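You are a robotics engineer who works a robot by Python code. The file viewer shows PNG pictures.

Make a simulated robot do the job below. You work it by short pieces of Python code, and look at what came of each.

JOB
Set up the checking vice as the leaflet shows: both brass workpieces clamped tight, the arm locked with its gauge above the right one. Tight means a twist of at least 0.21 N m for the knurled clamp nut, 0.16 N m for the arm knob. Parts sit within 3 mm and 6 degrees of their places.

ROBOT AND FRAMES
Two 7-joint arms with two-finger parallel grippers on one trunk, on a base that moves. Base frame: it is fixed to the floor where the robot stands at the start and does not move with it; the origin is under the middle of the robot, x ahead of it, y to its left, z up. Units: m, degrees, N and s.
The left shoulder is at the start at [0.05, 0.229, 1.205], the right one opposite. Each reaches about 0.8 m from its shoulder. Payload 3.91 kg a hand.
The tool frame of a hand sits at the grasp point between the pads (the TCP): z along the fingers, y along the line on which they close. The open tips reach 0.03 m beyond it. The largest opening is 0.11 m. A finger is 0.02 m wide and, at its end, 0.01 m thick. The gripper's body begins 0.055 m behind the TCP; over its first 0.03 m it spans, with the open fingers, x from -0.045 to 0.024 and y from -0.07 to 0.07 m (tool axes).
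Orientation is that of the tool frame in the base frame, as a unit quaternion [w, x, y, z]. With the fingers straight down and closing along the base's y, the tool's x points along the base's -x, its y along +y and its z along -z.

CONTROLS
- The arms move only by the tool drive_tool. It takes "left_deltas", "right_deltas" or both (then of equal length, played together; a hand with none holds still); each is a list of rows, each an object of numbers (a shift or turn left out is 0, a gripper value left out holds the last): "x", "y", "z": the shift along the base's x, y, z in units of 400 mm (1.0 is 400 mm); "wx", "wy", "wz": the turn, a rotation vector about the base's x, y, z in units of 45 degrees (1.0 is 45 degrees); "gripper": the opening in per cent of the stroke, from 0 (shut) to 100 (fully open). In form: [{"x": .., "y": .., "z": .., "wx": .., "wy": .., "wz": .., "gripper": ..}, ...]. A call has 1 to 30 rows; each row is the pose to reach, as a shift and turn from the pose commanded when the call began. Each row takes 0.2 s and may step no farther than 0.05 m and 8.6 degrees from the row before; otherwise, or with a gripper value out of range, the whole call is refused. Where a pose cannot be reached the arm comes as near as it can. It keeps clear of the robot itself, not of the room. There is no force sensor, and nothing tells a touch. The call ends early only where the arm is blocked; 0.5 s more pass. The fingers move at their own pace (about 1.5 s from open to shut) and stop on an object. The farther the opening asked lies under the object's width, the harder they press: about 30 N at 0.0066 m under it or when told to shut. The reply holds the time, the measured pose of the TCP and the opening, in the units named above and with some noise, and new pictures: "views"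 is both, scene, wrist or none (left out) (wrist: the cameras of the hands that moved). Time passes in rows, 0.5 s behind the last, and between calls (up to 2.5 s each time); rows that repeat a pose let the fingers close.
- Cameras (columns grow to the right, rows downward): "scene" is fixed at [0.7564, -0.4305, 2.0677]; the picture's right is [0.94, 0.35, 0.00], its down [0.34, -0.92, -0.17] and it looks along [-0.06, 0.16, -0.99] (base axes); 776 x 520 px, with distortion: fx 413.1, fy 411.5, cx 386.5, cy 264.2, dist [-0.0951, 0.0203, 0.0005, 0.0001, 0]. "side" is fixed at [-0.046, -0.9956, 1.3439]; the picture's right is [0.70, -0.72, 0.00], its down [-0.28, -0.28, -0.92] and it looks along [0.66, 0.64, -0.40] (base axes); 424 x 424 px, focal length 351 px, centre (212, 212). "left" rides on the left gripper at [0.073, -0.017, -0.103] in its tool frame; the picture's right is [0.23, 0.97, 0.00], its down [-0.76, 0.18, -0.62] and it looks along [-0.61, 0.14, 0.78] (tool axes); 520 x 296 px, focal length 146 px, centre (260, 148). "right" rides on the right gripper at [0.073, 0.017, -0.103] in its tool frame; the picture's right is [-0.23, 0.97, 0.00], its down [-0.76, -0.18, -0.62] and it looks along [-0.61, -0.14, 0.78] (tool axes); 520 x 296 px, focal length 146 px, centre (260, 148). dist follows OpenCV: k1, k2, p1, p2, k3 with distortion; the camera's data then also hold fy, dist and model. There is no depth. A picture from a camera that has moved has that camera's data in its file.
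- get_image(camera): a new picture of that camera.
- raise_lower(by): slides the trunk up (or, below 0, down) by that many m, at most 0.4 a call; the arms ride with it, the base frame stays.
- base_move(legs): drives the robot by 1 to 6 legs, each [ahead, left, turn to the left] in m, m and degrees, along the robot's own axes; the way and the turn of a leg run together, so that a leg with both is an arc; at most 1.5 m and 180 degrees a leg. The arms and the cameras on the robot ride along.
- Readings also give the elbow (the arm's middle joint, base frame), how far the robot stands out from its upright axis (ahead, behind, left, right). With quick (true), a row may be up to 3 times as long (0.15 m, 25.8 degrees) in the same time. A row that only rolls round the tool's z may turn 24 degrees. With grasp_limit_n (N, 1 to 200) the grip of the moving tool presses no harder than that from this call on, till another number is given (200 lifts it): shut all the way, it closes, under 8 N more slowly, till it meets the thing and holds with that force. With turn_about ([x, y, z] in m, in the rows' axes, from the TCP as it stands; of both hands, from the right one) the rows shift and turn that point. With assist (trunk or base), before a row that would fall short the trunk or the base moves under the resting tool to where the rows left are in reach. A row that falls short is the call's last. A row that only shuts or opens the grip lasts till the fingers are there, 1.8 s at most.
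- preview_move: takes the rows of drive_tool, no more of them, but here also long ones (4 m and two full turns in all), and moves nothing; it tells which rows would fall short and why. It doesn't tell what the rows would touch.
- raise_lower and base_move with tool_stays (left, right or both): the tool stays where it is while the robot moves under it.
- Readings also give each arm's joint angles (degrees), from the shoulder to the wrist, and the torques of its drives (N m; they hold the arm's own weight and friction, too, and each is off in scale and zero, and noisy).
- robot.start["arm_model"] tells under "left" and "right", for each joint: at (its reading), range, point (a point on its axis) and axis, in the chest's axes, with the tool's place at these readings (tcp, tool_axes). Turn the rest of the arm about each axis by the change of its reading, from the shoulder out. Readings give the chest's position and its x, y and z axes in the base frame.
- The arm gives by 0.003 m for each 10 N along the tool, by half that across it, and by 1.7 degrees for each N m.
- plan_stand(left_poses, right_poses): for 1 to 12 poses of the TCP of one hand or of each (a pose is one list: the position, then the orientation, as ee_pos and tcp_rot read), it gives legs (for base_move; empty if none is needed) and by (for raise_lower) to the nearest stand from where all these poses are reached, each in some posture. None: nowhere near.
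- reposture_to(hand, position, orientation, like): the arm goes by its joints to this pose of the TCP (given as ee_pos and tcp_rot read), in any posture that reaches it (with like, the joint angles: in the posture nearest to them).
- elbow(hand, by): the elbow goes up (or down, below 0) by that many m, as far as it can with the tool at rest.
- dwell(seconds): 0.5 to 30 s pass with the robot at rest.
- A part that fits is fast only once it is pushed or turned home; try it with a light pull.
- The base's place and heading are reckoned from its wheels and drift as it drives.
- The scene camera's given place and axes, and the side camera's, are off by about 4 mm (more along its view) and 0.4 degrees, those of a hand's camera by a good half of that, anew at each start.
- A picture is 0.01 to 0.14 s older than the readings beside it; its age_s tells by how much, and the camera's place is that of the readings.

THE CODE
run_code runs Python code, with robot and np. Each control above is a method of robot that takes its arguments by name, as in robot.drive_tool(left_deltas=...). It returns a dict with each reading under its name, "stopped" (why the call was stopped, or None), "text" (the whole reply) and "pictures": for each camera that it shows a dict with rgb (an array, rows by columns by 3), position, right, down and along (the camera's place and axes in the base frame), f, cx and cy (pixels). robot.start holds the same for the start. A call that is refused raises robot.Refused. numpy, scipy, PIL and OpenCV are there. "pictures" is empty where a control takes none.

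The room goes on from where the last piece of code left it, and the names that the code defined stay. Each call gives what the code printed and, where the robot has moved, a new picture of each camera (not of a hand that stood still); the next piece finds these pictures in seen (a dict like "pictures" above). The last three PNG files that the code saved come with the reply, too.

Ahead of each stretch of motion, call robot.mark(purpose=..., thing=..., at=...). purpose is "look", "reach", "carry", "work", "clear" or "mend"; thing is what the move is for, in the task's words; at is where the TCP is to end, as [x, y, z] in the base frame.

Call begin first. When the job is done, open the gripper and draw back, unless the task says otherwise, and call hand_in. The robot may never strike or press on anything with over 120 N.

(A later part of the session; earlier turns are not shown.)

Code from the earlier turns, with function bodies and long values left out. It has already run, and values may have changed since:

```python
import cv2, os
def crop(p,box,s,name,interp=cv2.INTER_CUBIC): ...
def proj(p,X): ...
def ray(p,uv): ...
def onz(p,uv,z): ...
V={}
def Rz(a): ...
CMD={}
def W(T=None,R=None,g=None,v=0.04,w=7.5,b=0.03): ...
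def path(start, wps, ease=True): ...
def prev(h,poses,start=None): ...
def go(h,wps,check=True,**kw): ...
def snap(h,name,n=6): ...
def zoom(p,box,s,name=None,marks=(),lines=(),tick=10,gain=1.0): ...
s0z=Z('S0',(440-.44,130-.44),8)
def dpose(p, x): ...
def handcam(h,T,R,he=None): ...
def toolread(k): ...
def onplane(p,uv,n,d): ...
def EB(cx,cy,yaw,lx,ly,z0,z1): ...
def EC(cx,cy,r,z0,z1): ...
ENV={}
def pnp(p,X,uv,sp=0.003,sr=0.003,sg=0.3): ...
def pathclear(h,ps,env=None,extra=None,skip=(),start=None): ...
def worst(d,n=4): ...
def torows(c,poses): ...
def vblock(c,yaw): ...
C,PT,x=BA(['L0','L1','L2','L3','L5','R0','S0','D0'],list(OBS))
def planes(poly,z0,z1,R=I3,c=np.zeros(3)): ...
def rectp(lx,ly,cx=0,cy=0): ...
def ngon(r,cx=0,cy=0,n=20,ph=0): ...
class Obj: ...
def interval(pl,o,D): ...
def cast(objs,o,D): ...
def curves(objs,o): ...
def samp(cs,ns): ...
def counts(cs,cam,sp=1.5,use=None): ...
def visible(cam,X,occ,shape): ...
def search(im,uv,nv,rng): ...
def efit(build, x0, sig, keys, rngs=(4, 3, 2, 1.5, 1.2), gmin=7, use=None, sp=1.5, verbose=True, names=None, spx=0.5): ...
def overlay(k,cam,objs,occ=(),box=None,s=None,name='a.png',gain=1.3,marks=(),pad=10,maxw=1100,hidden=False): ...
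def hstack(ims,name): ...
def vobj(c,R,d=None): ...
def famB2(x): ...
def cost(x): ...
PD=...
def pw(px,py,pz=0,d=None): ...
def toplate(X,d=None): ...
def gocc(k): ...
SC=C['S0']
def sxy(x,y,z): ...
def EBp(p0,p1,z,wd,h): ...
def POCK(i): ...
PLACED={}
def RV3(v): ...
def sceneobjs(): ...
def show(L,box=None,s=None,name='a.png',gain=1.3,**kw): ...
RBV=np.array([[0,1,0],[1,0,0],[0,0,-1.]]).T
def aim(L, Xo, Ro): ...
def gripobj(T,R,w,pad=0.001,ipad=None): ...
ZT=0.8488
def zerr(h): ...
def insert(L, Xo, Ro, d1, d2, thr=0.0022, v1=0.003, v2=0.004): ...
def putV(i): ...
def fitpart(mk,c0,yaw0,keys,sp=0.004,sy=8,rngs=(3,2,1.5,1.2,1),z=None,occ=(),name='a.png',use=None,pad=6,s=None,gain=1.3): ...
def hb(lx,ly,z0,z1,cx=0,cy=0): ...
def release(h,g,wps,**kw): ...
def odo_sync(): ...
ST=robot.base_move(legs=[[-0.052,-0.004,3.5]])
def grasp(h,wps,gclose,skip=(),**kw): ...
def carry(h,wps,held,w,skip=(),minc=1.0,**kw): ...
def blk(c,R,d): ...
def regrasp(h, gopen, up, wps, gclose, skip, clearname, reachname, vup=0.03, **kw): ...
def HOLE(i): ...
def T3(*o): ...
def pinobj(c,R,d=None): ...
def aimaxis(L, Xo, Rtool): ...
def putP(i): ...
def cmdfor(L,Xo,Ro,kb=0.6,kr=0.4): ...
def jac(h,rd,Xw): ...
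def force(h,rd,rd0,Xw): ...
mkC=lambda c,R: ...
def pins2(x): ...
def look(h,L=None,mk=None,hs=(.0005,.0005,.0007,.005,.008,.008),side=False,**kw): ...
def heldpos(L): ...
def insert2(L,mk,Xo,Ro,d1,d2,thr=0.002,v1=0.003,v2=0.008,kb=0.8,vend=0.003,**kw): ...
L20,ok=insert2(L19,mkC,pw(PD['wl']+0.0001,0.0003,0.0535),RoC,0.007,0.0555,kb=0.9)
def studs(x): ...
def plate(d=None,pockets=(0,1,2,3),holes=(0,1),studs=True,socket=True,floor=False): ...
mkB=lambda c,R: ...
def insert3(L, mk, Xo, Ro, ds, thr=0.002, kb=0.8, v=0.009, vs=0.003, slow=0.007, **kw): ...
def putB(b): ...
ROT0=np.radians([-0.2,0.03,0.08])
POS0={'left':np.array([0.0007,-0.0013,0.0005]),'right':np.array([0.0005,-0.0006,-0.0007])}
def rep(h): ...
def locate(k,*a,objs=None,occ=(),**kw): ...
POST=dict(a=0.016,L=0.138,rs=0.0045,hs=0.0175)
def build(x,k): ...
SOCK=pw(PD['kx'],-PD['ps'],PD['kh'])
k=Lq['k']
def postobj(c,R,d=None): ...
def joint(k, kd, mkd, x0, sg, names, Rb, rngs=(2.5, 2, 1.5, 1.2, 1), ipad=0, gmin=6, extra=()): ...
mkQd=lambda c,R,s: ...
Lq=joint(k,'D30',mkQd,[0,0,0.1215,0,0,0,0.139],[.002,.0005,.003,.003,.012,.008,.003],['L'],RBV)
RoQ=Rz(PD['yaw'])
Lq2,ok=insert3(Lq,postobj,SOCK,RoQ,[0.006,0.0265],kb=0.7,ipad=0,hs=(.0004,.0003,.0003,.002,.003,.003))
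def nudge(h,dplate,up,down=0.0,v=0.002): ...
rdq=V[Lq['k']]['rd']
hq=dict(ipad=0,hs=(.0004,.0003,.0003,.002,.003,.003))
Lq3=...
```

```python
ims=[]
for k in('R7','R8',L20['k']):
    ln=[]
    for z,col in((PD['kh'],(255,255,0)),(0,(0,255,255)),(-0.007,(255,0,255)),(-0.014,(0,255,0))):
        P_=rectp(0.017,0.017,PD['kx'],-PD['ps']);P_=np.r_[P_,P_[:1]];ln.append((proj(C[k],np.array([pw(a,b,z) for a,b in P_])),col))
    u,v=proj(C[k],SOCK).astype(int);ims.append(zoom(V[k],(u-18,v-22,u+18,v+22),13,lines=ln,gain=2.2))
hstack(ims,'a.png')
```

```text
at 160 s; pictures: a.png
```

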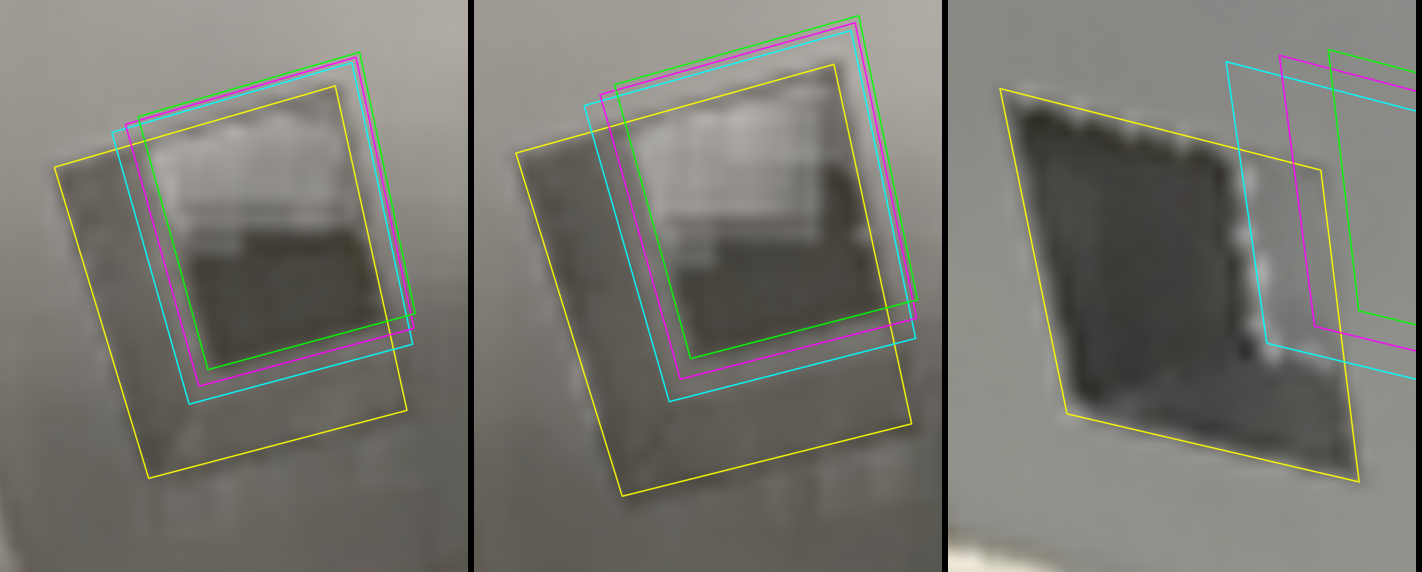

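```python
T0=CMD['right'][0].copy()
go('right',[W(T0+[0.0002,0.0002,-0.008],v=0.005,b=0.001),W(T0+[0.0002,0.0002,-0.0138],v=0.003)],check=False)
Lq3=look('right',Lq,postobj,**hq);print(force('right',ST,rdq,SOCK))
```

```text
right t 161.0 pos [ 0.6528 -0.3726  0.9797] err [-0.3 -0.4  0.7] grip 0.0158 q [90.5, 14.8, -96.8, 96.0, -90.3, 83.2, -9.2] tau [14.67, -0.88, 8.17, -0.47, -0.15, 0.03, -0.06]
R115 n 463 vis-read [ 1.3  -0.56 -0.17] [-0.17  0.03  0.15] | vis-cmd [ 0.98 -0.95  0.57] [-0.27 -0.05  0.27]
   held [ -0.39  -0.09 122.13] ± [0.3 0.2 0.3] deg [-0.03  0.21 -0.01] | plate mm [ 63.44 -40.08 -15.26] yaw 0.14 tilt [-0.07  0.03]
(array([ 0.0798, -0.308 ,  0.3927]), array([-0.05, -1.31,  0.03, -0.16, -0.03,  0.05, -0.05]))
at 161 s; pictures: scene, right, side
```

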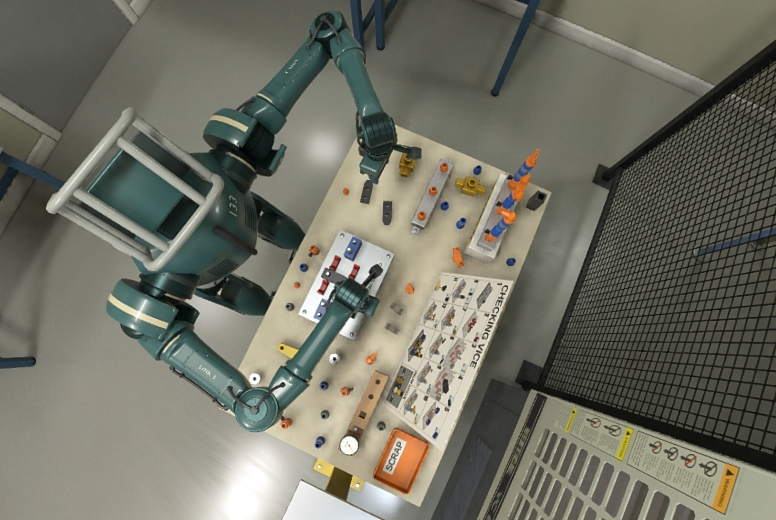

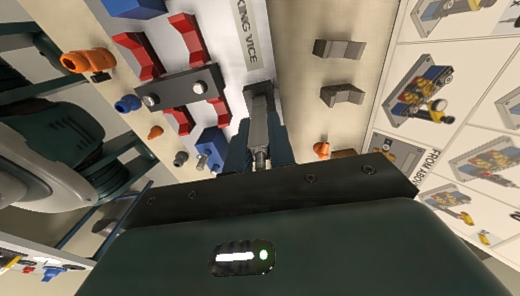

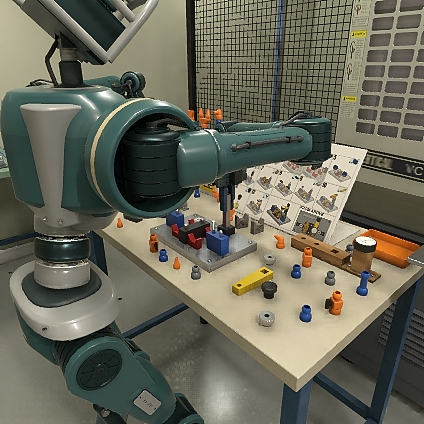

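```python
T0=CMD['right'][0].copy()
go('right',[W(T0+[0,0.0003,-0.003],v=0.002)],check=False)
Lq3=look('right',Lq,postobj,**hq);print(force('right',ST,rdq,SOCK))
```

```text
right t 161.5 pos [ 0.6533 -0.3725  0.9782] err [ 0.2 -0.6  2.2] grip 0.0158 q [90.3, 14.7, -96.9, 95.9, -90.4, 83.1, -9.3] tau [12.86, -0.87, 7.06, -0.3, -0.22, 0.05, -0.1]
R116 n 476 vis-read [ 0.83 -0.63 -0.45] [-0.17  0.03  0.15] | vis-cmd [ 1.01 -1.22  1.79] [-0.25 -0.05  0.28]
   held [ -0.08  -0.05 122.29] ± [0.3 0.2 0.3] deg [0.01 0.02 0.01] | plate mm [ 63.5 -39.7 -17.2] yaw 0.13 tilt [-0.03  0.2 ]
(array([-0.1053, -0.2355,  4.5042]), array([-0.39, -1.36,  0.24,  0.08, -0.05,  0.06, -0.09]))
at 162 s; pictures: scene, side
```

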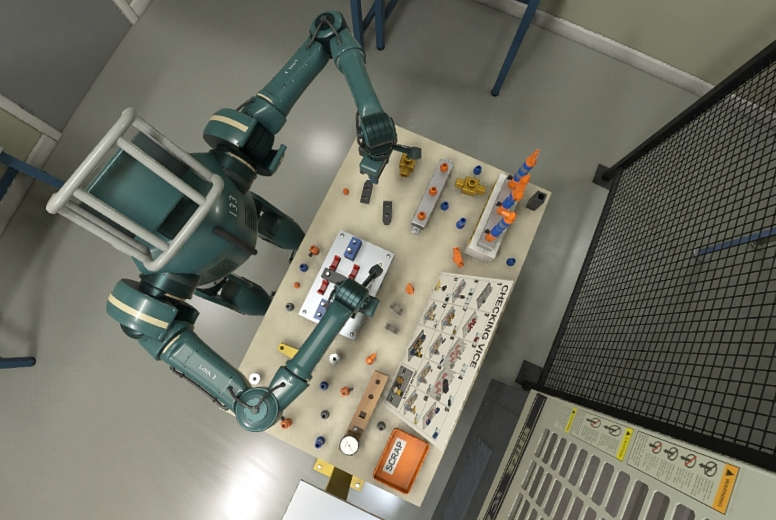

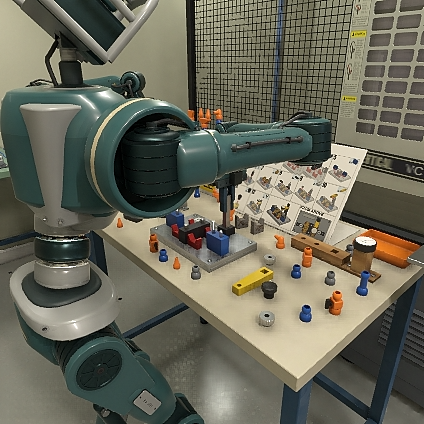

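```python
PZ=pw(PD['kx'],-PD['ps'],-0.0172)
PLACED['post']=postobj(PZ,PD['yaw']);ENV['ppost']=EB(*PZ[:2],PD['yaw'],0.016,0.016,PD['z'],0.997);ENV['pstub']=EC(*PZ[:2],0.004,0.99,1.014)
T0=CMD['right'][0].copy();wait=np.array([0.585,-0.53,1.13])
robot.mark(purpose="clear",thing="square column in the socket",at=[float(v) for v in wait])
wp=[W(T0+[0,0,0.04],v=0.018),W(T0+[0,0,0.10],v=0.03,b=0.02),W(wait,v=0.045,g=42)]
st=[T0,CMD['right'][1],30];ps=path(st,wp);print(pathclear('right',ps,start=st),prev('right',ps))
release('right',30,wp);Rw=look('right')
SL=dict(a=0.03,H=0.082,i=0.017)
def sleeve(c,R,d=None):
    d=d or SL;o=Obj(c,R);o.prism(rectp(d['a'],d['a']),0,d['H']);o.cut(rectp(d['i'],d['i']),0,d['H']);return o
b0=onz(SC,s0z(752,645)[1],ZT);b1=onz(SC,s0z(688,618)[1],ZT);print(b0,b1)
def build(x,k): return C[k],[sleeve([x[0],x[1],ZT],x[2],dict(a=x[3],H=x[4],i=x[5]))],[]
xs2=efit(build,[1.034,0.092,-5,0.03,0.084,0.017],[.005,.005,8,.003,.01,.001],['S0'],rngs=(3,2,1.5,1.2,1),sp=.7,gmin=4,names='x y yaw a H i'.split())
hstack([overlay('S0',*build(xs2,'S0'),name=None,s=14,pad=8,gain=1.8),zoom(V['S0'],(518,182,554,218),14,gain=1.8)],'a.png')
```

```text
[('ppost', 7.2, 0), ('pstub', 11.2, 0), ('pcentre', 42.9, 0), ('ppin1', 43.6, 0), ('V3', 51.5, 0)] every row is in reach
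right t 165.0 pos [ 0.5803 -0.5304  1.1304] err [-4.7 -0.4  0.4] grip 0.0462 q [104.1, 47.1, -83.3, 120.1, -72.8, 99.3, -15.4] tau [10.69, -1.81, 6.7, -1.4, -0.17, 0.02, -0.04]
R117 n 123 vis-read [ 1.9  -1.01 -0.1 ] [-0.2   0.02 -0.06] | vis-cmd [-2.8  -1.41  0.3 ] [0.06 0.01 0.1 ]
[1.0572 0.0854 0.8488] [1.0303 0.0871 0.8488]
fit {'S0': (148, 0.08)}
  x 1.0449±0.00031, y 0.099227±0.00049, yaw -5.5862±1.2, a 0.02915±0.00038, H 0.082153±0.0013, i 0.016798±0.00063
at 165 s; pictures: scene, right, side, a.png
```

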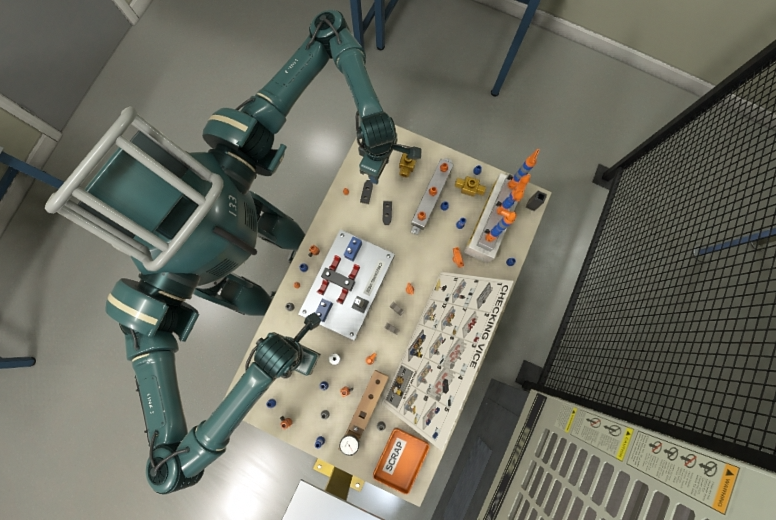

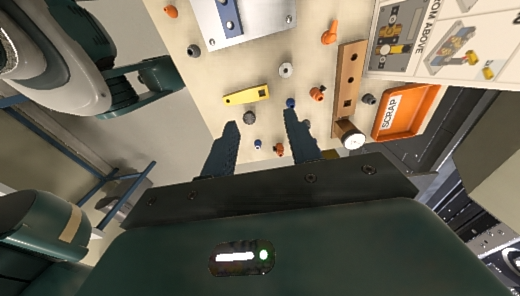

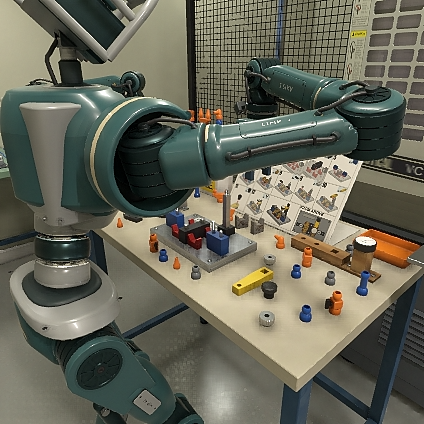

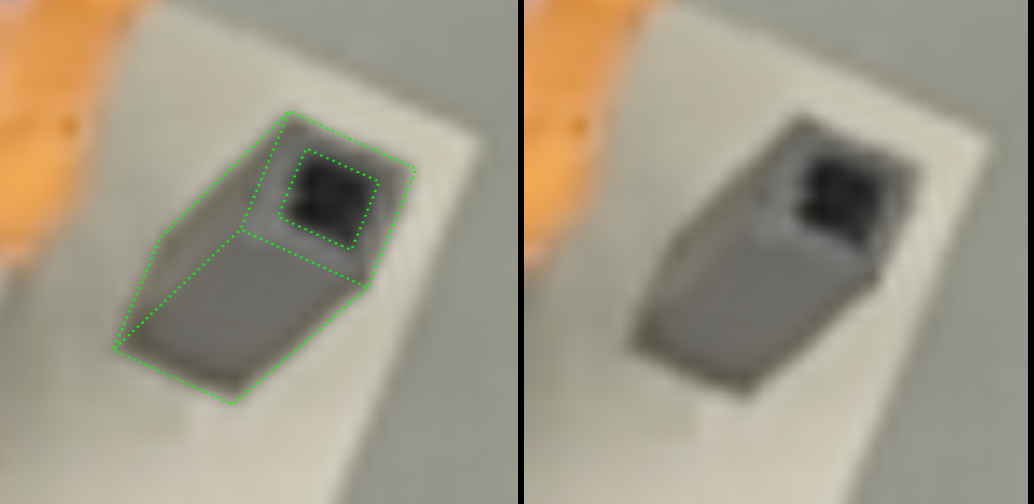

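```python
cS=np.array([xs2[0],xs2[1],ZT]);SL.update(a=0.0295,H=0.082)
print(ST['robot x, y, heading'],ST['stands out'],ST['left_elbow'])
robot.mark(purpose="reach",thing="black sleeve",at=[float(v) for v in cS+[0,0,0.085]])
ST=robot.base_move(legs=[[-0.05,0.806,0],[0.348,0.174,-42.7]]);print(ST['text']);odo_sync()
snap('left','L30');snap('right','R30');snap('scene','S30');
```

```text
[0.2352, -0.3369, -5.3] [0.433, 0.295, 0.595, 0.504] [0.4013, 0.1763, 1.2433]
clock: 172.5
left_ee_pos: [0.6104, 0.2845, 1.0979]
left_tcp_rot: [-0.001, 0.999, -0.049, 0.001]
left_grip_width: 0.0509
left_joint angles: [121.2, 79.6, -106.3, 126.6, -77.3, 98.4, 47.1]
left_joint torques: [6.73, -5.15, 5.11, -0.43, -0.08, -0.1, -0.02]
left_elbow: [0.4157, 0.5102, 1.2398]
right_ee_pos: [0.5928, -0.205, 1.1302]
right_tcp_rot: [-0.002, 0.738, 0.675, 0.003]
right_grip_width: 0.0462
right_joint angles: [104.1, 47.1, -83.3, 120.1, -72.9, 99.3, -15.4]
right_joint torques: [10.67, -1.05, 6.75, -1.56, -0.14, 0.09, -0.05]
right_elbow: [0.4697, -0.4769, 1.2623]
trunk travel left (down, up): [-0.427, 0.076]
robot x, y, heading: [0.2467, -0.0069, -5.7]
stands out: [0.433, 0.295, 0.595, 0.504]
chest position: [0.2456, -0.0086, 1.2054]
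chest axes: [[0.9952, -0.0982, 0.0], [0.0982, 0.9952, 0.0], [0.0, 0.0, 1.0]]
stopped in leg 1: the robot was blocked (the scanner: something stands in the base's way); the commanded pose is now the measured one
at 173 s; pictures: scene, right, left, side
```

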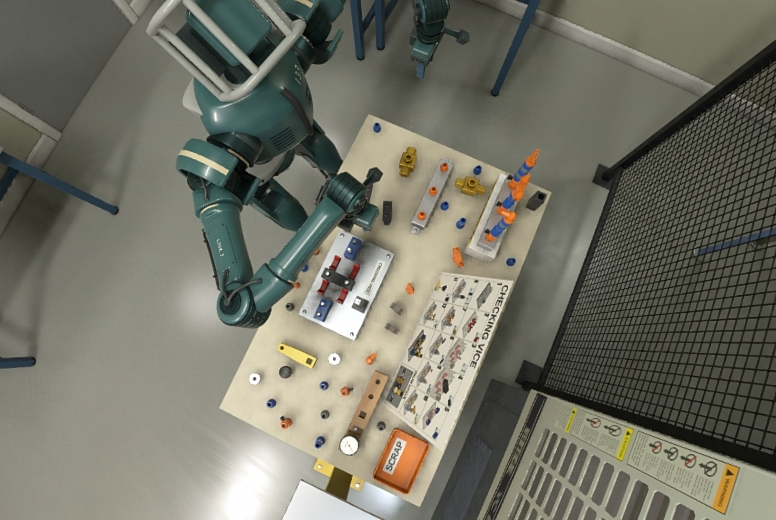

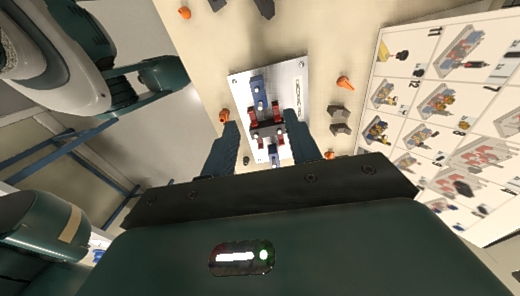

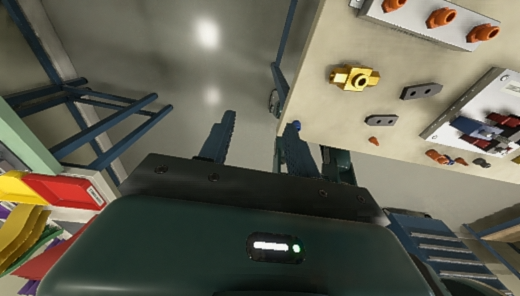

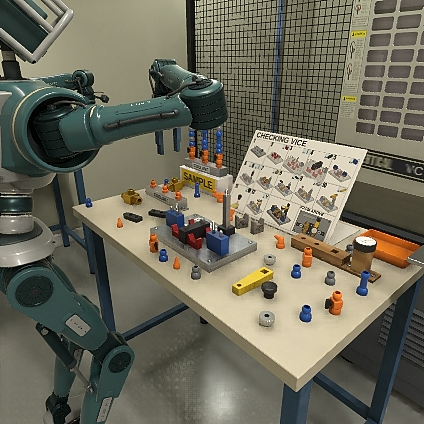

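```python
C['L30']=handcam('left',*toolread('L30'));C['L27']=handcam('left',*toolread('L27'))
hstack([zoom(V['L30'],(0,60,190,296),4),zoom(V['L27'],(0,60,190,296),4)],'a.png')
for uv in [(157,96),(171,106),(84,82)]: print(uv,onz(C['L30'],uv,0))
for uv in [(90,197),(97,264)]: print('side top',onz(C['D0'],(85,158),0.85),onz(C['D0'],(85,158),0.9));break
```

```text
(157, 96) [0.1628 1.0848 0.    ]
(171, 106) [0.0891 0.9905 0.    ]
(84, 82) [0.1993 1.6194 0.    ]
side top [0.8346 0.8355 0.85  ] [0.7457 0.6512 0.9   ]
at 173 s; pictures: a.png
```

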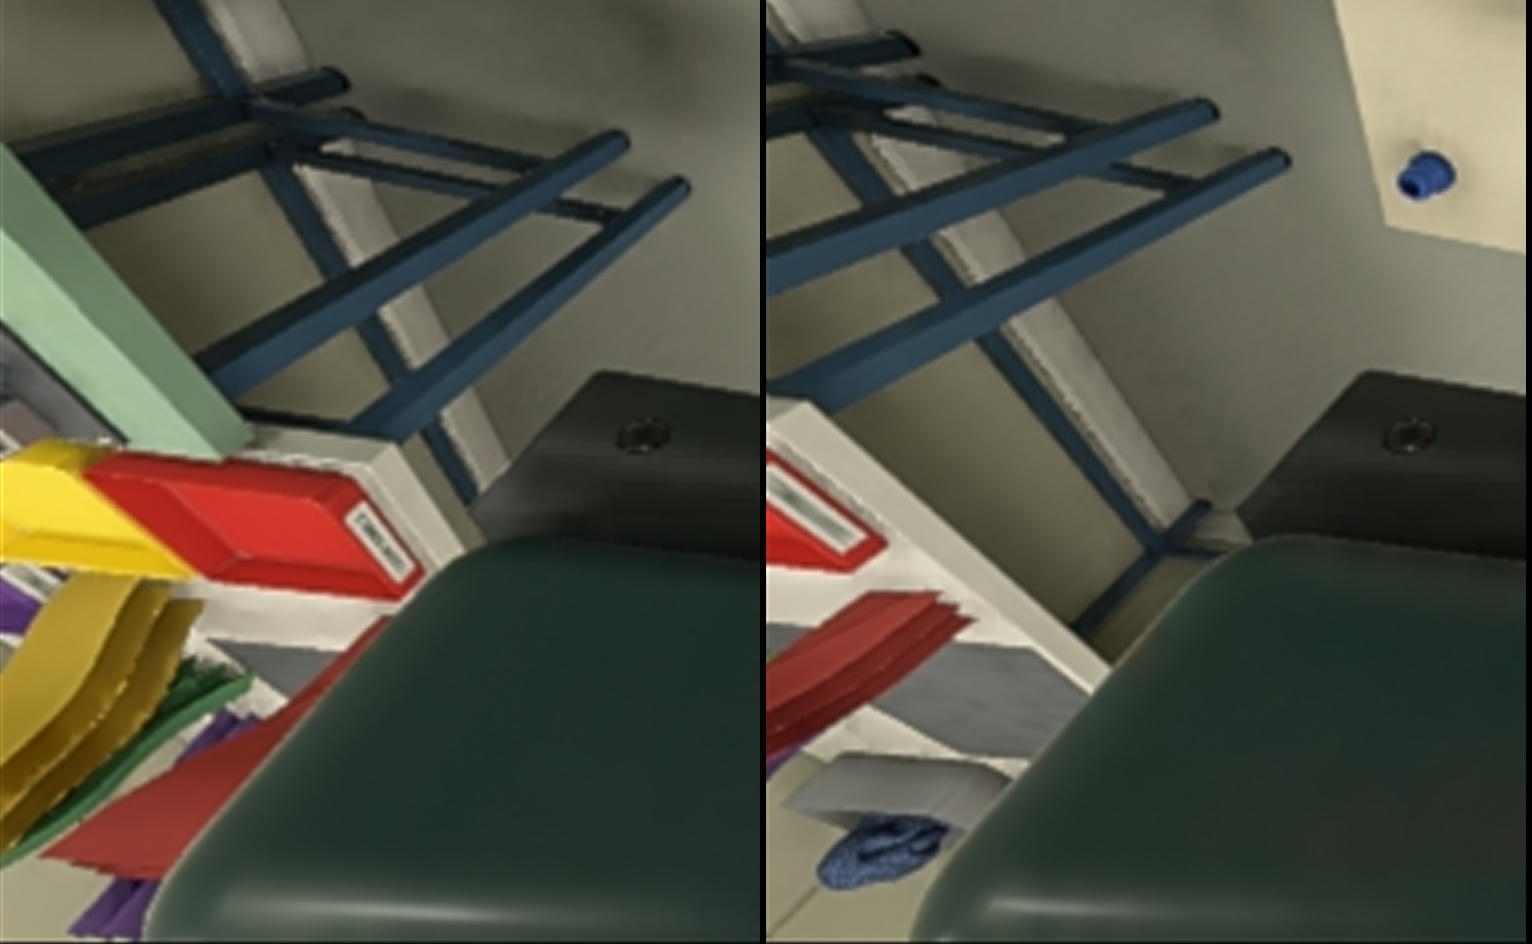

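```python
for k,uvs in (('L30',[(100,170),(62,166),(50,210),(12,274),(20,292),(98,214)]),('L27',[(10,160),(51,215),(14,282),(45,268)])):
    for uv in uvs:
        v=ray(C[k],uv);print(k,uv,'elev %.0f az %.0f'%(np.degrees(np.arcsin(v[2])),np.degrees(np.arctan2(v[1],v[0]))),'at y=.95:',onplane(C[k],uv,np.array([0,1.,0]),0.95).round(2),'at z=.8:',onz(C[k],uv,0.8).round(2))
```

```text
L30 (100, 170) elev -27 az 132 at y=.95: [0.1  0.95 0.75] at z=.8: [0.17 0.88 0.8 ]
L30 (62, 166) elev -24 az 126 at y=.95: [0.22 0.95 0.84] at z=.8: [0.17 1.02 0.8 ]
L30 (50, 210) elev -16 az 131 at y=.95: [0.11 0.95 0.94] at z=.8: [-0.21  1.32  0.8 ]
L30 (12, 274) elev -6 az 135 at y=.95: [0.03 0.95 1.1 ] at z=.8: [-1.9   2.87  0.8 ]
L30 (20, 292) elev -4 az 138 at y=.95: [-0.04  0.95  1.13] at z=.8: [-3.37  3.94  0.8 ]
L30 (98, 214) elev -18 az 139 at y=.95: [-0.07  0.95  0.87] at z=.8: [-0.22  1.08  0.8 ]
L27 (10, 160) elev -21 az 120 at y=.95: [0.11 0.95 0.76] at z=.8: [0.16 0.86 0.8 ]
L27 (51, 215) elev -16 az 132 at y=.95: [-0.23  0.95  0.83] at z=.8: [-0.29  1.02  0.8 ]
L27 (14, 282) elev -5 az 137 at y=.95: [-0.37  0.95  1.07] at z=.8: [-2.44  2.91  0.8 ]
L27 (45, 268) elev -8 az 139 at y=.95: [-0.45  0.95  1.  ] at z=.8: [-1.56  1.92  0.8 ]
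at 173 s; pictures: none, as the robot has not moved
```

```python
robot.mark(purpose="reach",thing="black sleeve",at=[float(v) for v in cS+[0,0,0.085]])
ST=robot.base_move(legs=[[-0.0645,0.032,0],[-0.031,0.459,0],[0.402,0.203,-42.3]]);print(ST['text']);odo_sync()
snap('left','L31');snap('right','R31');snap('scene','S31');
```

```text
clock: 180.3
left_ee_pos: [1.1005, 0.4634, 1.0986]
left_tcp_rot: [-0.001, 0.914, -0.405, 0.003]
left_grip_width: 0.0509
left_joint angles: [121.2, 79.6, -106.3, 126.6, -77.3, 98.4, 47.1]
left_joint torques: [6.96, -4.81, 5.23, -0.5, -0.07, -0.07, -0.02]
left_elbow: [1.1058, 0.7603, 1.2391]
right_ee_pos: [0.758, 0.113, 1.1301]
right_tcp_rot: [-0.002, 0.931, 0.364, 0.003]
right_grip_width: 0.0462
right_joint angles: [104.1, 47.1, -83.3, 120.1, -72.9, 99.3, -15.4]
right_joint torques: [10.86, -1.62, 6.69, -1.57, -0.08, 0.16, -0.06]
right_elbow: [0.4905, -0.0054, 1.265]
trunk travel left (down, up): [-0.427, 0.076]
robot x, y, heading: [0.6332, 0.4972, -47.8]
stands out: [0.434, 0.295, 0.595, 0.504]
chest position: [0.6345, 0.4903, 1.2071]
chest axes: [[0.6715, -0.741, -0.0003], [0.741, 0.6715, -0.0001], [0.0002, -0.0002, 1.0]]
at 180 s; pictures: scene, right, left, side
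```

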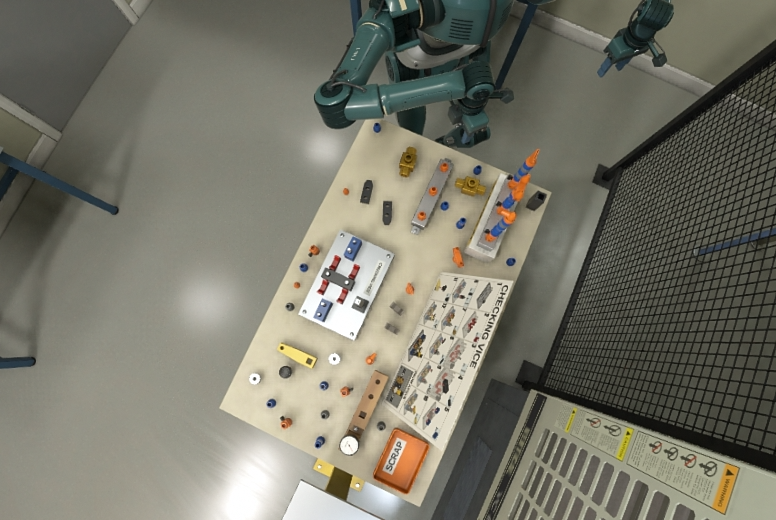

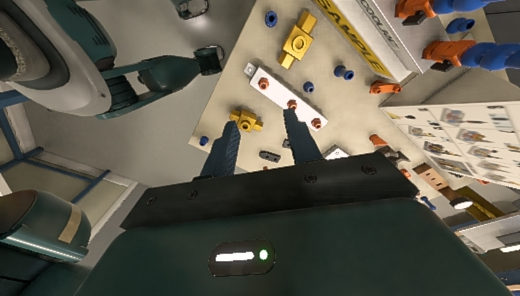

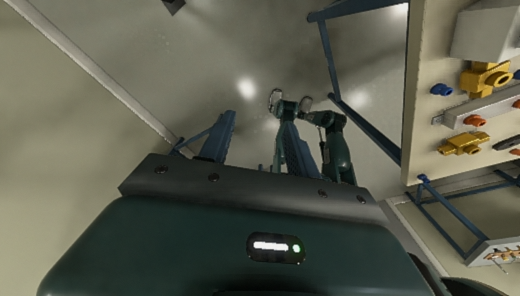

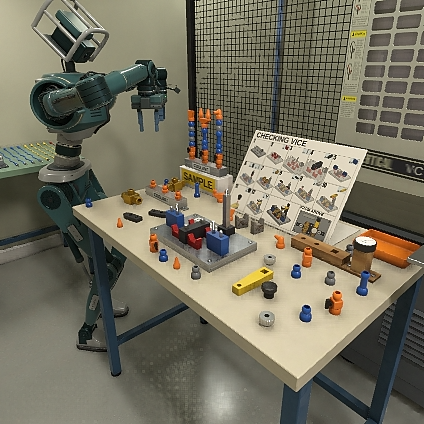

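```python
import inspect
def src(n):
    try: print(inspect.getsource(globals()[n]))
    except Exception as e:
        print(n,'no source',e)
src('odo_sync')
print(V['L31'].keys() if isinstance(V['L31'],dict) else type(V['L31']))
print({k:(type(v)) for k,v in V['L31'].items()})
print(C['L30'] if 'L30' in C else None)
from PIL import Image
Image.fromarray(V['L31']['rgb']).resize((1040,592),Image.LANCZOS).save('a.png')
Image.fromarray(V['R31']['rgb']).resize((1040,592),Image.LANCZOS).save('b.png')
Image.fromarray(V['S31']['rgb']).resize((1164,780),Image.LANCZOS).save('c.png')
```

```text
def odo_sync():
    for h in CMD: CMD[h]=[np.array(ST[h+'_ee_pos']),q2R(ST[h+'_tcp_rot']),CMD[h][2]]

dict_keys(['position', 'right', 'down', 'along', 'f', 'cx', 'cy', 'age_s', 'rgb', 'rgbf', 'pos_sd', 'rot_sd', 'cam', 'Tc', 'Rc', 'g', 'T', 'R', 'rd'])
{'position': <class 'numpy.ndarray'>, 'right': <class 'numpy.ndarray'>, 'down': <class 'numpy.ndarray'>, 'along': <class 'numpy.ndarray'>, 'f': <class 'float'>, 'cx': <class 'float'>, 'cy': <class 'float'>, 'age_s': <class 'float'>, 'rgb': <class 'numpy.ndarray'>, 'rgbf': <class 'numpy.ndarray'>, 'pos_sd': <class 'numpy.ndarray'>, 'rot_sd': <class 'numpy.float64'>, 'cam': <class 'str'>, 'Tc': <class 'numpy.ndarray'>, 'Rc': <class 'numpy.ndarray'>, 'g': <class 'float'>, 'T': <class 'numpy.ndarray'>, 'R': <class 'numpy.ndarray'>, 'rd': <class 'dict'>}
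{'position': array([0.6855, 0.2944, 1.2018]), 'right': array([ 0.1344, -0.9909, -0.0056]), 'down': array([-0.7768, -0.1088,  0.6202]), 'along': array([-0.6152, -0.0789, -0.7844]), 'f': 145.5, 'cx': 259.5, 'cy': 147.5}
at 180 s; pictures: a.png, b.png, c.png
```

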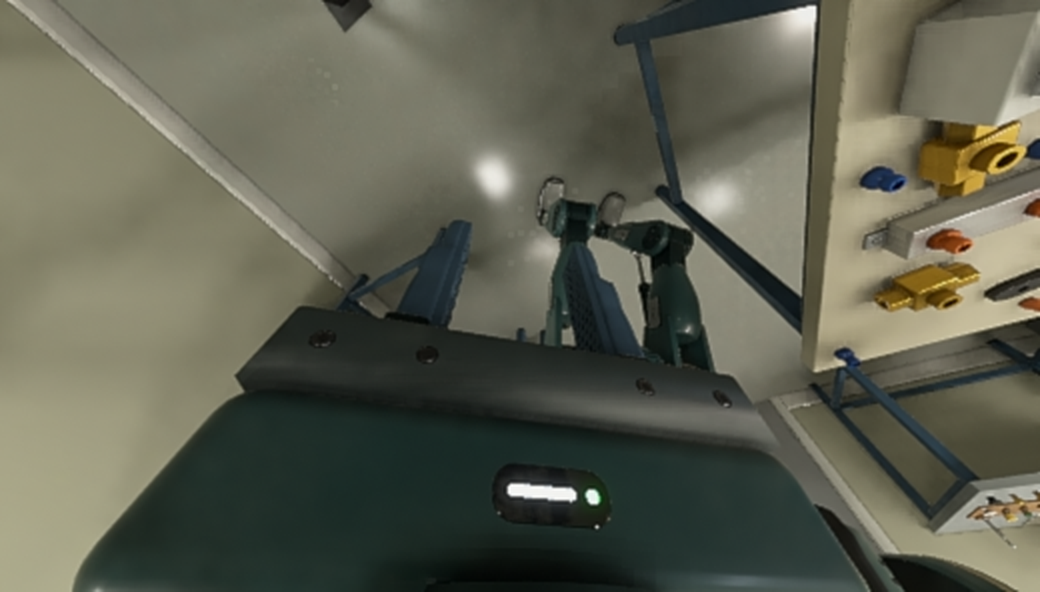

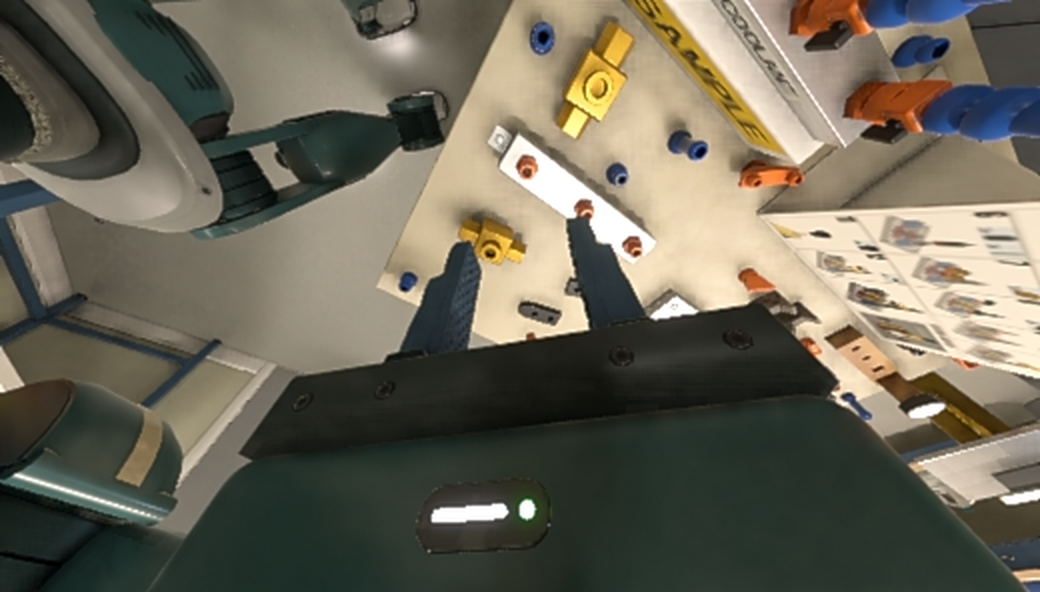

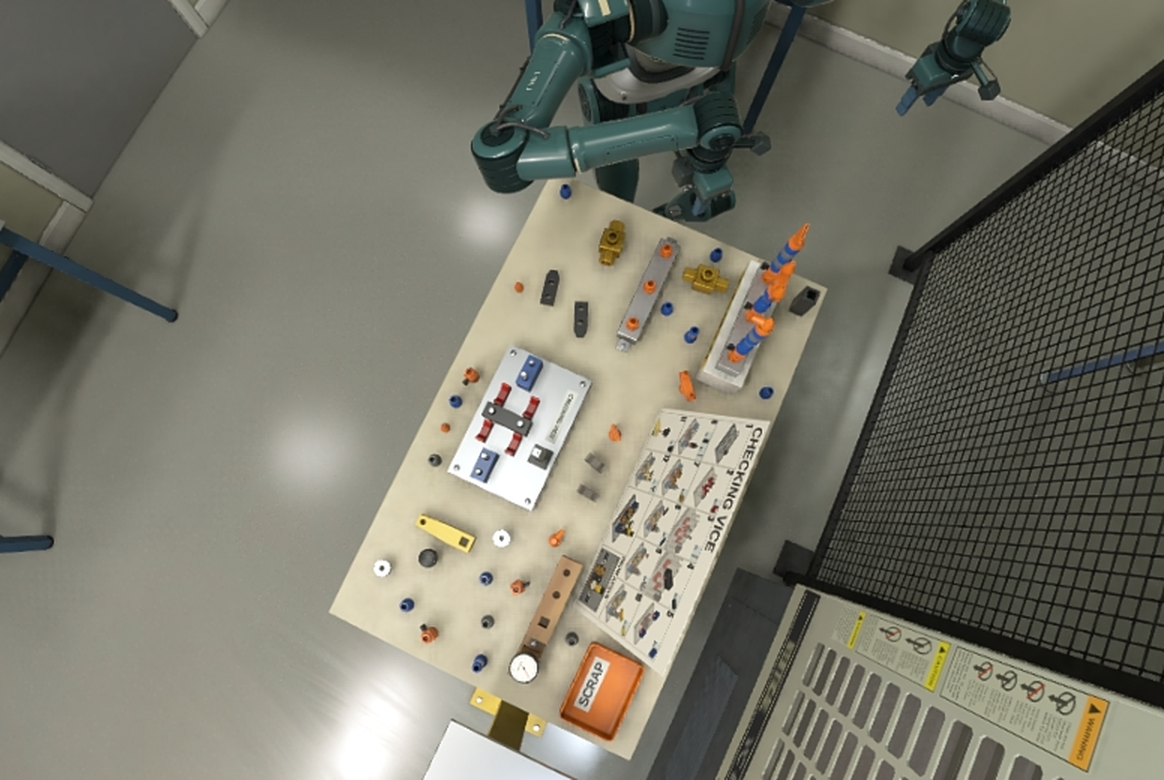

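```python
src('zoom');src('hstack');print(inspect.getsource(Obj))
for k in ['L13','L24','L27','L30','L110','L16','R31','L31','R30']:
    if k not in C: C[k]=handcam(V[k]['cam'],*toolread(k))
def crop(k,X,r=0.06,size=380,gain=1.3):
    uv=proj(C[k],np.array([X]))[0];d=np.linalg.norm(np.array(X)-C[k]['position']);rp=int(max(8,r/d*C[k]['f']*1.3));H,Wd=V[k]['rgb'].shape[:2]
    box=(max(int(uv[0])-rp,0),max(int(uv[1])-rp,0),min(int(uv[0])+rp,Wd),min(int(uv[1])+rp,H))
    if box[2]-box[0]<5 or box[3]-box[1]<5: return None
    a=zoom(V[k],box,size/(2*rp),None,gain=gain);cv2.putText(a,k,(5,30),0,0.7,(255,0,0),2);return a
hstack([a for a in [crop(k,[0.636,0.092,0.87]) for k in ['L13','L24','L27','L30']] if a is not None],'a.png')
hstack([a for a in [crop(k,[0.845,0.082,0.87]) for k in ['L16','R31','L31','S0']] if a is not None],'b.png')
```

```text
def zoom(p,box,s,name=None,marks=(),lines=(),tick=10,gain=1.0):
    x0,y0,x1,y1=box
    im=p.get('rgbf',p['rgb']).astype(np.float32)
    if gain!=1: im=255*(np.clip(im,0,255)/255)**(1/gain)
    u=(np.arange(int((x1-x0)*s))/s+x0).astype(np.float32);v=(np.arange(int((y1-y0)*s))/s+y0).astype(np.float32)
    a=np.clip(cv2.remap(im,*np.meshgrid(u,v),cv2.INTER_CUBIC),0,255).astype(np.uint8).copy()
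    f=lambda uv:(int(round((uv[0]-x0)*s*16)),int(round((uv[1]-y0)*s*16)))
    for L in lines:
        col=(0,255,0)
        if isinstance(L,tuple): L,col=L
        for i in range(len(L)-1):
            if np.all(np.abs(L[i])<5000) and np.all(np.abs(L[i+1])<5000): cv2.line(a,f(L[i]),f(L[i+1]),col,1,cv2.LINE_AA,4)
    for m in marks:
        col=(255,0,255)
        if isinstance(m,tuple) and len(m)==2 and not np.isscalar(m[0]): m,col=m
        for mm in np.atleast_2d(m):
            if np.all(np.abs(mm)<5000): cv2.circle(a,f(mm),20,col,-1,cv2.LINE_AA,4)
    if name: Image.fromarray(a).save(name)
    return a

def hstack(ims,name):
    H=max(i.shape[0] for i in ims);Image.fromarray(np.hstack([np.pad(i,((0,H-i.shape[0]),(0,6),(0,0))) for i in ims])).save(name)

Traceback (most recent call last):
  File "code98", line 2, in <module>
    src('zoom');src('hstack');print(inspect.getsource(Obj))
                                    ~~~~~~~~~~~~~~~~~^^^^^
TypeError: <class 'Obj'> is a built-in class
at 180 s; pictures: none, as the robot has not moved
```

```python
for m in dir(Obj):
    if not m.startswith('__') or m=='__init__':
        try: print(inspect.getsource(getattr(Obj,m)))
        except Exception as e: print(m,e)
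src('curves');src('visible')
for k in ['L13','L24','L27','L30','L110','L16','R31','L31','R30']:
    if k not in C: C[k]=handcam(V[k]['cam'],*toolread(k))
def crop(k,X,r=0.06,size=380,gain=1.3):
    uv=proj(C[k],np.array([X]))[0];d=np.linalg.norm(np.array(X)-C[k]['position']);rp=int(max(8,r/d*C[k].get('f',400)*1.3));H,Wd=V[k]['rgb'].shape[:2]
    box=(max(int(uv[0])-rp,0),max(int(uv[1])-rp,0),min(int(uv[0])+rp,Wd),min(int(uv[1])+rp,H))
    if box[2]-box[0]<5 or box[3]-box[1]<5: return None
    a=zoom(V[k],box,size/(2*rp),None,gain=gain);cv2.putText(a,k,(5,30),0,0.7,(255,0,0),2);return a
hstack([a for a in [crop(k,[0.636,0.092,0.87]) for k in ['L13','L24','L27','L30']] if a is not None],'a.png')
hstack([a for a in [crop(k,[0.845,0.082,0.87]) for k in ['L16','R31','L31','S0']] if a is not None],'b.png')
```

```text
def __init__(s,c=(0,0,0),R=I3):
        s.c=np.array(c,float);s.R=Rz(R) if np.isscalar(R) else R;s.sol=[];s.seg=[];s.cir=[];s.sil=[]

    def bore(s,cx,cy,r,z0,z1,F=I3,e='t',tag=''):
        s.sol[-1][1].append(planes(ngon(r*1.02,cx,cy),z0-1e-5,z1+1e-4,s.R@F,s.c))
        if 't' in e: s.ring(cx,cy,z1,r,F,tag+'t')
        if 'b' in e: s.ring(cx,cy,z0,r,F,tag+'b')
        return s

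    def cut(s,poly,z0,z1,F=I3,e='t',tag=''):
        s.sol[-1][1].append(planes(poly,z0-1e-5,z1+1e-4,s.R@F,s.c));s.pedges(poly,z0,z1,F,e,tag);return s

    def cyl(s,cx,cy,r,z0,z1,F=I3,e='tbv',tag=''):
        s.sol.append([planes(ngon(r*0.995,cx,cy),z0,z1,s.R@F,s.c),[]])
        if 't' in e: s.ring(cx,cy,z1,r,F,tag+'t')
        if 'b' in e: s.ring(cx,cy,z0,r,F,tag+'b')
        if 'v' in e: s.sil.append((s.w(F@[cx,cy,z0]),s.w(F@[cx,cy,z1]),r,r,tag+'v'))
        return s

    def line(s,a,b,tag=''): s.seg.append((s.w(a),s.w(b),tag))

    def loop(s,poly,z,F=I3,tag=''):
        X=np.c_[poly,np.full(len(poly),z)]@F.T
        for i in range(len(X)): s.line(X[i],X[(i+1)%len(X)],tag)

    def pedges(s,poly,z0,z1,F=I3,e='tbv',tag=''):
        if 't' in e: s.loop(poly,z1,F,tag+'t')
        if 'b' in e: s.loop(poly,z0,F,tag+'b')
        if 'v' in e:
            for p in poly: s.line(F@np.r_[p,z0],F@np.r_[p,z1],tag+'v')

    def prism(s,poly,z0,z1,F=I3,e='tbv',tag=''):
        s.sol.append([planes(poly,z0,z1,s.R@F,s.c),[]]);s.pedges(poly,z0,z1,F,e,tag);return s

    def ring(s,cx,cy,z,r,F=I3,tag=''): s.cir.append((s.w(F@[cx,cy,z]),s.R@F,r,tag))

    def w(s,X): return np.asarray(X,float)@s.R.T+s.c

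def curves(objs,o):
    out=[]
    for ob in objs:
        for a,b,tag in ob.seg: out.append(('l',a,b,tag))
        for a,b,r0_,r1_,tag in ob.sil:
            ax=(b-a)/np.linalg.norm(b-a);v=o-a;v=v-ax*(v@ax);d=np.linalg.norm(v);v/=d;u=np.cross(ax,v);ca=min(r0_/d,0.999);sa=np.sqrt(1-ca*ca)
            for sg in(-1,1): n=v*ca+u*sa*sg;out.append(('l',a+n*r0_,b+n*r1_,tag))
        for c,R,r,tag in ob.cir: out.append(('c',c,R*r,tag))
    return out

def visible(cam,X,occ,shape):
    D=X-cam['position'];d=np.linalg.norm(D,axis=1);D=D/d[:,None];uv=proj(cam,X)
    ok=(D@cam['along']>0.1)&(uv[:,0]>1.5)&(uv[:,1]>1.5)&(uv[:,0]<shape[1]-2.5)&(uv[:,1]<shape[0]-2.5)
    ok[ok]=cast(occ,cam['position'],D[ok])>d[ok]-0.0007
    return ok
at 180 s; pictures: a.png, b.png
```

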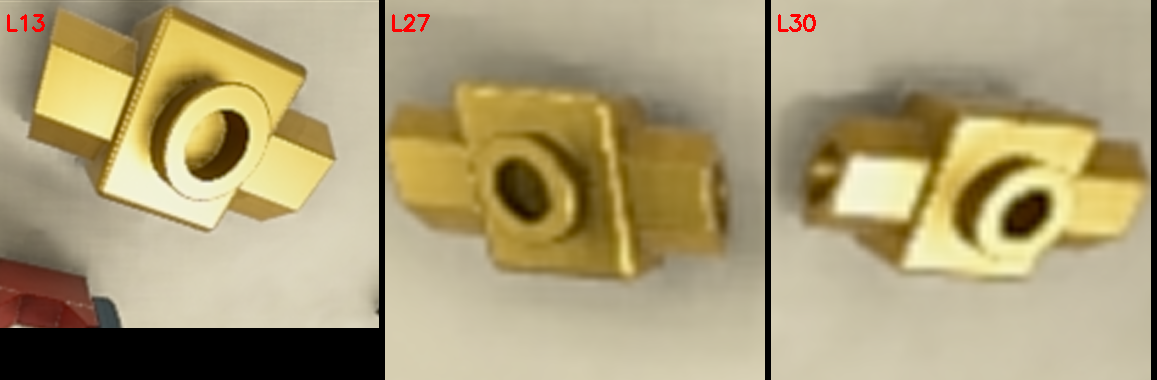

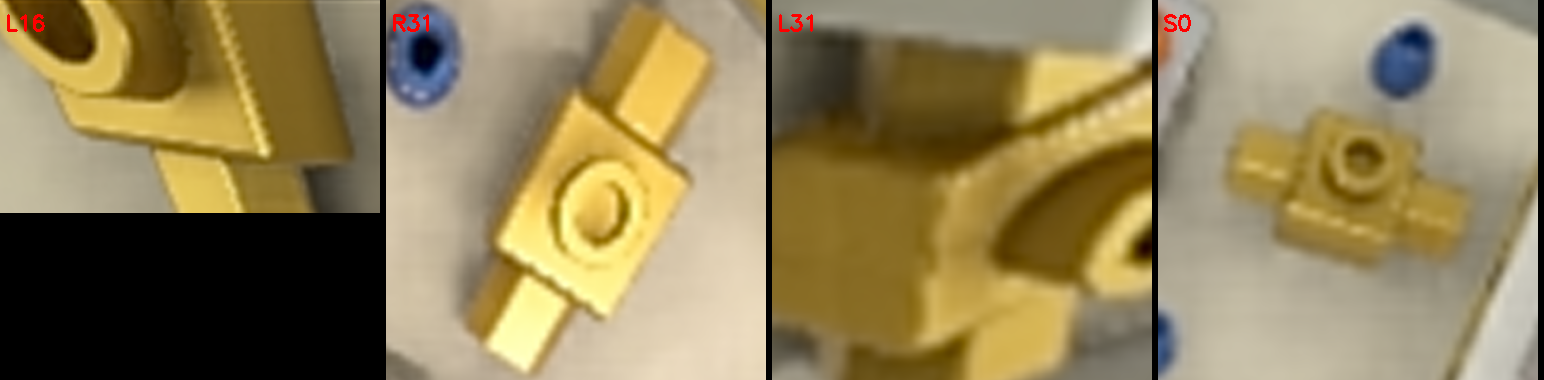

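```python
FX=np.array([[0,0,1.],[1,0,0],[0,1,0]])  # prism axis -> x ; poly coordinates (y,z)
BR=dict(a=0.042,b=0.042,H=0.036,L=0.092,af=0.028,zc=0.018,rb=0.0125,hb=0.012,ri=0.007)
def brass(c,R,d=None):
    d=d or BR;o=Obj(c,R);o.prism(rectp(d['a'],d['b']),0,d['H'])
    r=d['af']/np.sqrt(3);hx=np.array([[r*np.cos(t),d['zc']+r*np.sin(t)] for t in np.radians(np.arange(0,360,60))])
    o.prism(hx,d['a']/2,d['L']/2,F=FX);o.prism(hx,-d['L']/2,-d['a']/2,F=FX)
    o.cyl(0,0,d['rb'],d['H'],d['H']+d['hb']);o.bore(0,0,d['ri'],d['H'],d['H']+d['hb']);return o
print([k for k in V if k[0] in 'LR' and k in C and (lambda uv,X: (20<uv[0]<500 and 20<uv[1]<200 and (X-C[k]['position'])@C[k]['along']>0.05 and np.linalg.norm(X-C[k]['position'])<0.4))(proj(C[k],np.array([[0.636,0.092,0.87]]))[0],np.array([0.636,0.092,0.87]))])
print([k for k in V if k[0] in 'LR' and k in C and (lambda uv,X: (20<uv[0]<500 and 20<uv[1]<200 and (X-C[k]['position'])@C[k]['along']>0.05 and np.linalg.norm(X-C[k]['position'])<0.4))(proj(C[k],np.array([[0.845,0.082,0.87]]))[0],np.array([0.845,0.082,0.87]))])
nm=list(BR);keysA=['L13','L27','L30','S0']
def b(x,k): return C[k],[brass([x[0],x[1],ZT],x[2],dict(zip(nm,x[3:])))],gocc(k)
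x0=[0.636,0.092,-87]+list(BR.values())
hstack([overlay(k,*b(x0,k),name=None,maxw=400) for k in keysA],'a.png')
x=efit(b,x0,[.004,.004,5]+[.003]*9,keysA,rngs=(6,5,4,3,2,1.5,1.2,1),names=['x','y','yaw']+nm,sp=1)
hstack([overlay(k,*b(x,k),name=None,maxw=400) for k in keysA],'b.png')
```

```text
['L13', 'L16', 'L17', 'L27', 'L30']
['L3', 'R31']
fit {'L13': (905, 0.2), 'L27': (382, 0.41), 'L30': (270, 0.45), 'S0': (222, 0.31)}
  x 0.63618±1.7e-05, y 0.095412±4.8e-05, yaw -86.457±0.039, a 0.040485±7.8e-05, b 0.042331±7.1e-05, H 0.032795±0.00014, L 0.09464±0.00012, af 0.027862±8.2e-05, zc 0.013844±0.00018, rb 0.01289±3e-05, hb 0.015821±0.00013, ri 0.0081225±4.4e-05
at 180 s; pictures: a.png, b.png
```

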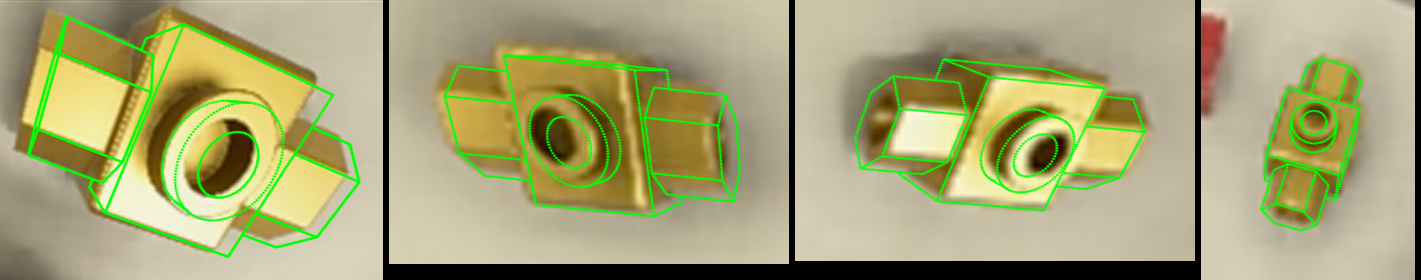

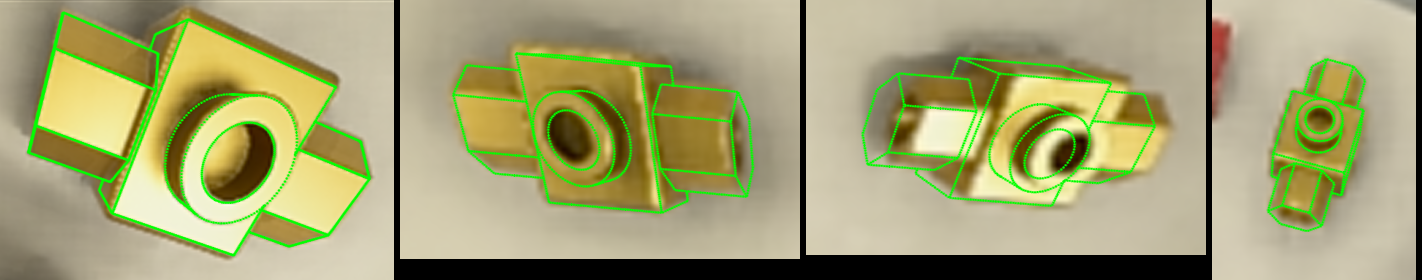

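```python
def brass(c,R,d=None):
    d=d or BR;o=Obj(c,R);ch=d.get('ch',0.0012)
    o.prism(rectp(d['a'],d['b']),ch*0.5,d['H']-ch,e='tbv');o.prism(rectp(d['a']-2*ch,d['b']-2*ch),d['H']-ch,d['H'],e='t')
    r=d['af']/np.sqrt(3);hx=np.array([[r*np.cos(t),d['zc']+r*np.sin(t)] for t in np.radians(np.arange(0,360,60))])
    o.prism(hx,d['a']/2,d['L']/2,F=FX);o.prism(hx,-d['L']/2,-d['a']/2,F=FX)
    o.cyl(0,0,d['rb'],d['H'],d['H']+d['hb']);o.bore(0,0,d['ri'],d['H'],d['H']+d['hb']);return o
BR=dict(a=0.042,b=0.046,H=0.039,L=0.094,af=0.028,zc=0.018,rb=0.0127,hb=0.011,ri=0.008,ch=0.0012)
nm=list(BR);keysA=['L13','L27','L16','L17','S0']
def b(x,k):
    i=keysA.index(k);return dpose(C[k],np.r_[0,0,0,x[13+3*i:16+3*i]]),[brass([x[0],x[1],ZT],x[2],dict(zip(nm,x[3:13])))],gocc(k)
x0=[0.636,0.0945,-86.5]+list(BR.values())+[0]*15
hstack([overlay(k,*b(np.array(x0),k),name=None,maxw=400) for k in keysA[:4]],'a.png')
x=efit(b,x0,[.004,.004,5]+[.003]*9+[.0004]+[.0007]*15,keysA,rngs=(4,3,3,2,2,1.5,1.2,1),names=['x','y','yaw']+nm+['c']*15,sp=1)
hstack([overlay(k,*b(x,k),name=None,maxw=700,s=5) for k in keysA[:2]],'b.png')
hstack([overlay(k,*b(x,k),name=None,maxw=500) for k in keysA[2:]],'c.png')
```

```text
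fit {'L13': (1203, 0.16), 'L27': (529, 0.29), 'L16': (117, 0.3), 'L17': (165, 0.28), 'S0': (265, 0.31)}
  x 0.63643±7.5e-05, y 0.096879±9.1e-05, yaw -86.383±0.052, a 0.039262±7.1e-05, b 0.044701±7e-05, H 0.036765±0.00015, L 0.091825±0.00014, af 0.027409±7.5e-05, zc 0.017999±0.0002, rb 0.012402±3.1e-05, hb 0.015052±0.0001, ri 0.0078339±3.7e-05, ch 1.814e-05±2.9e-05, c -0.00015995±0.00062, c -0.0014752±0.00058, c 0.0003784±0.00067, c 0.0023955±0.00038, c 0.0025327±0.00036, c 0.00072893±0.00064, c -0.0003207±0.00054, c 0.00012429±0.00053, c 0.00045195±0.00054, c -0.0019251±0.00057, c -0.0011901±0.00057, c 0.001194±0.00043, c 0.0011775±0.00018, c 2.4011e-05±0.00031, c -6.7739e-05±0.00064
at 180 s; pictures: a.png, b.png, c.png
```

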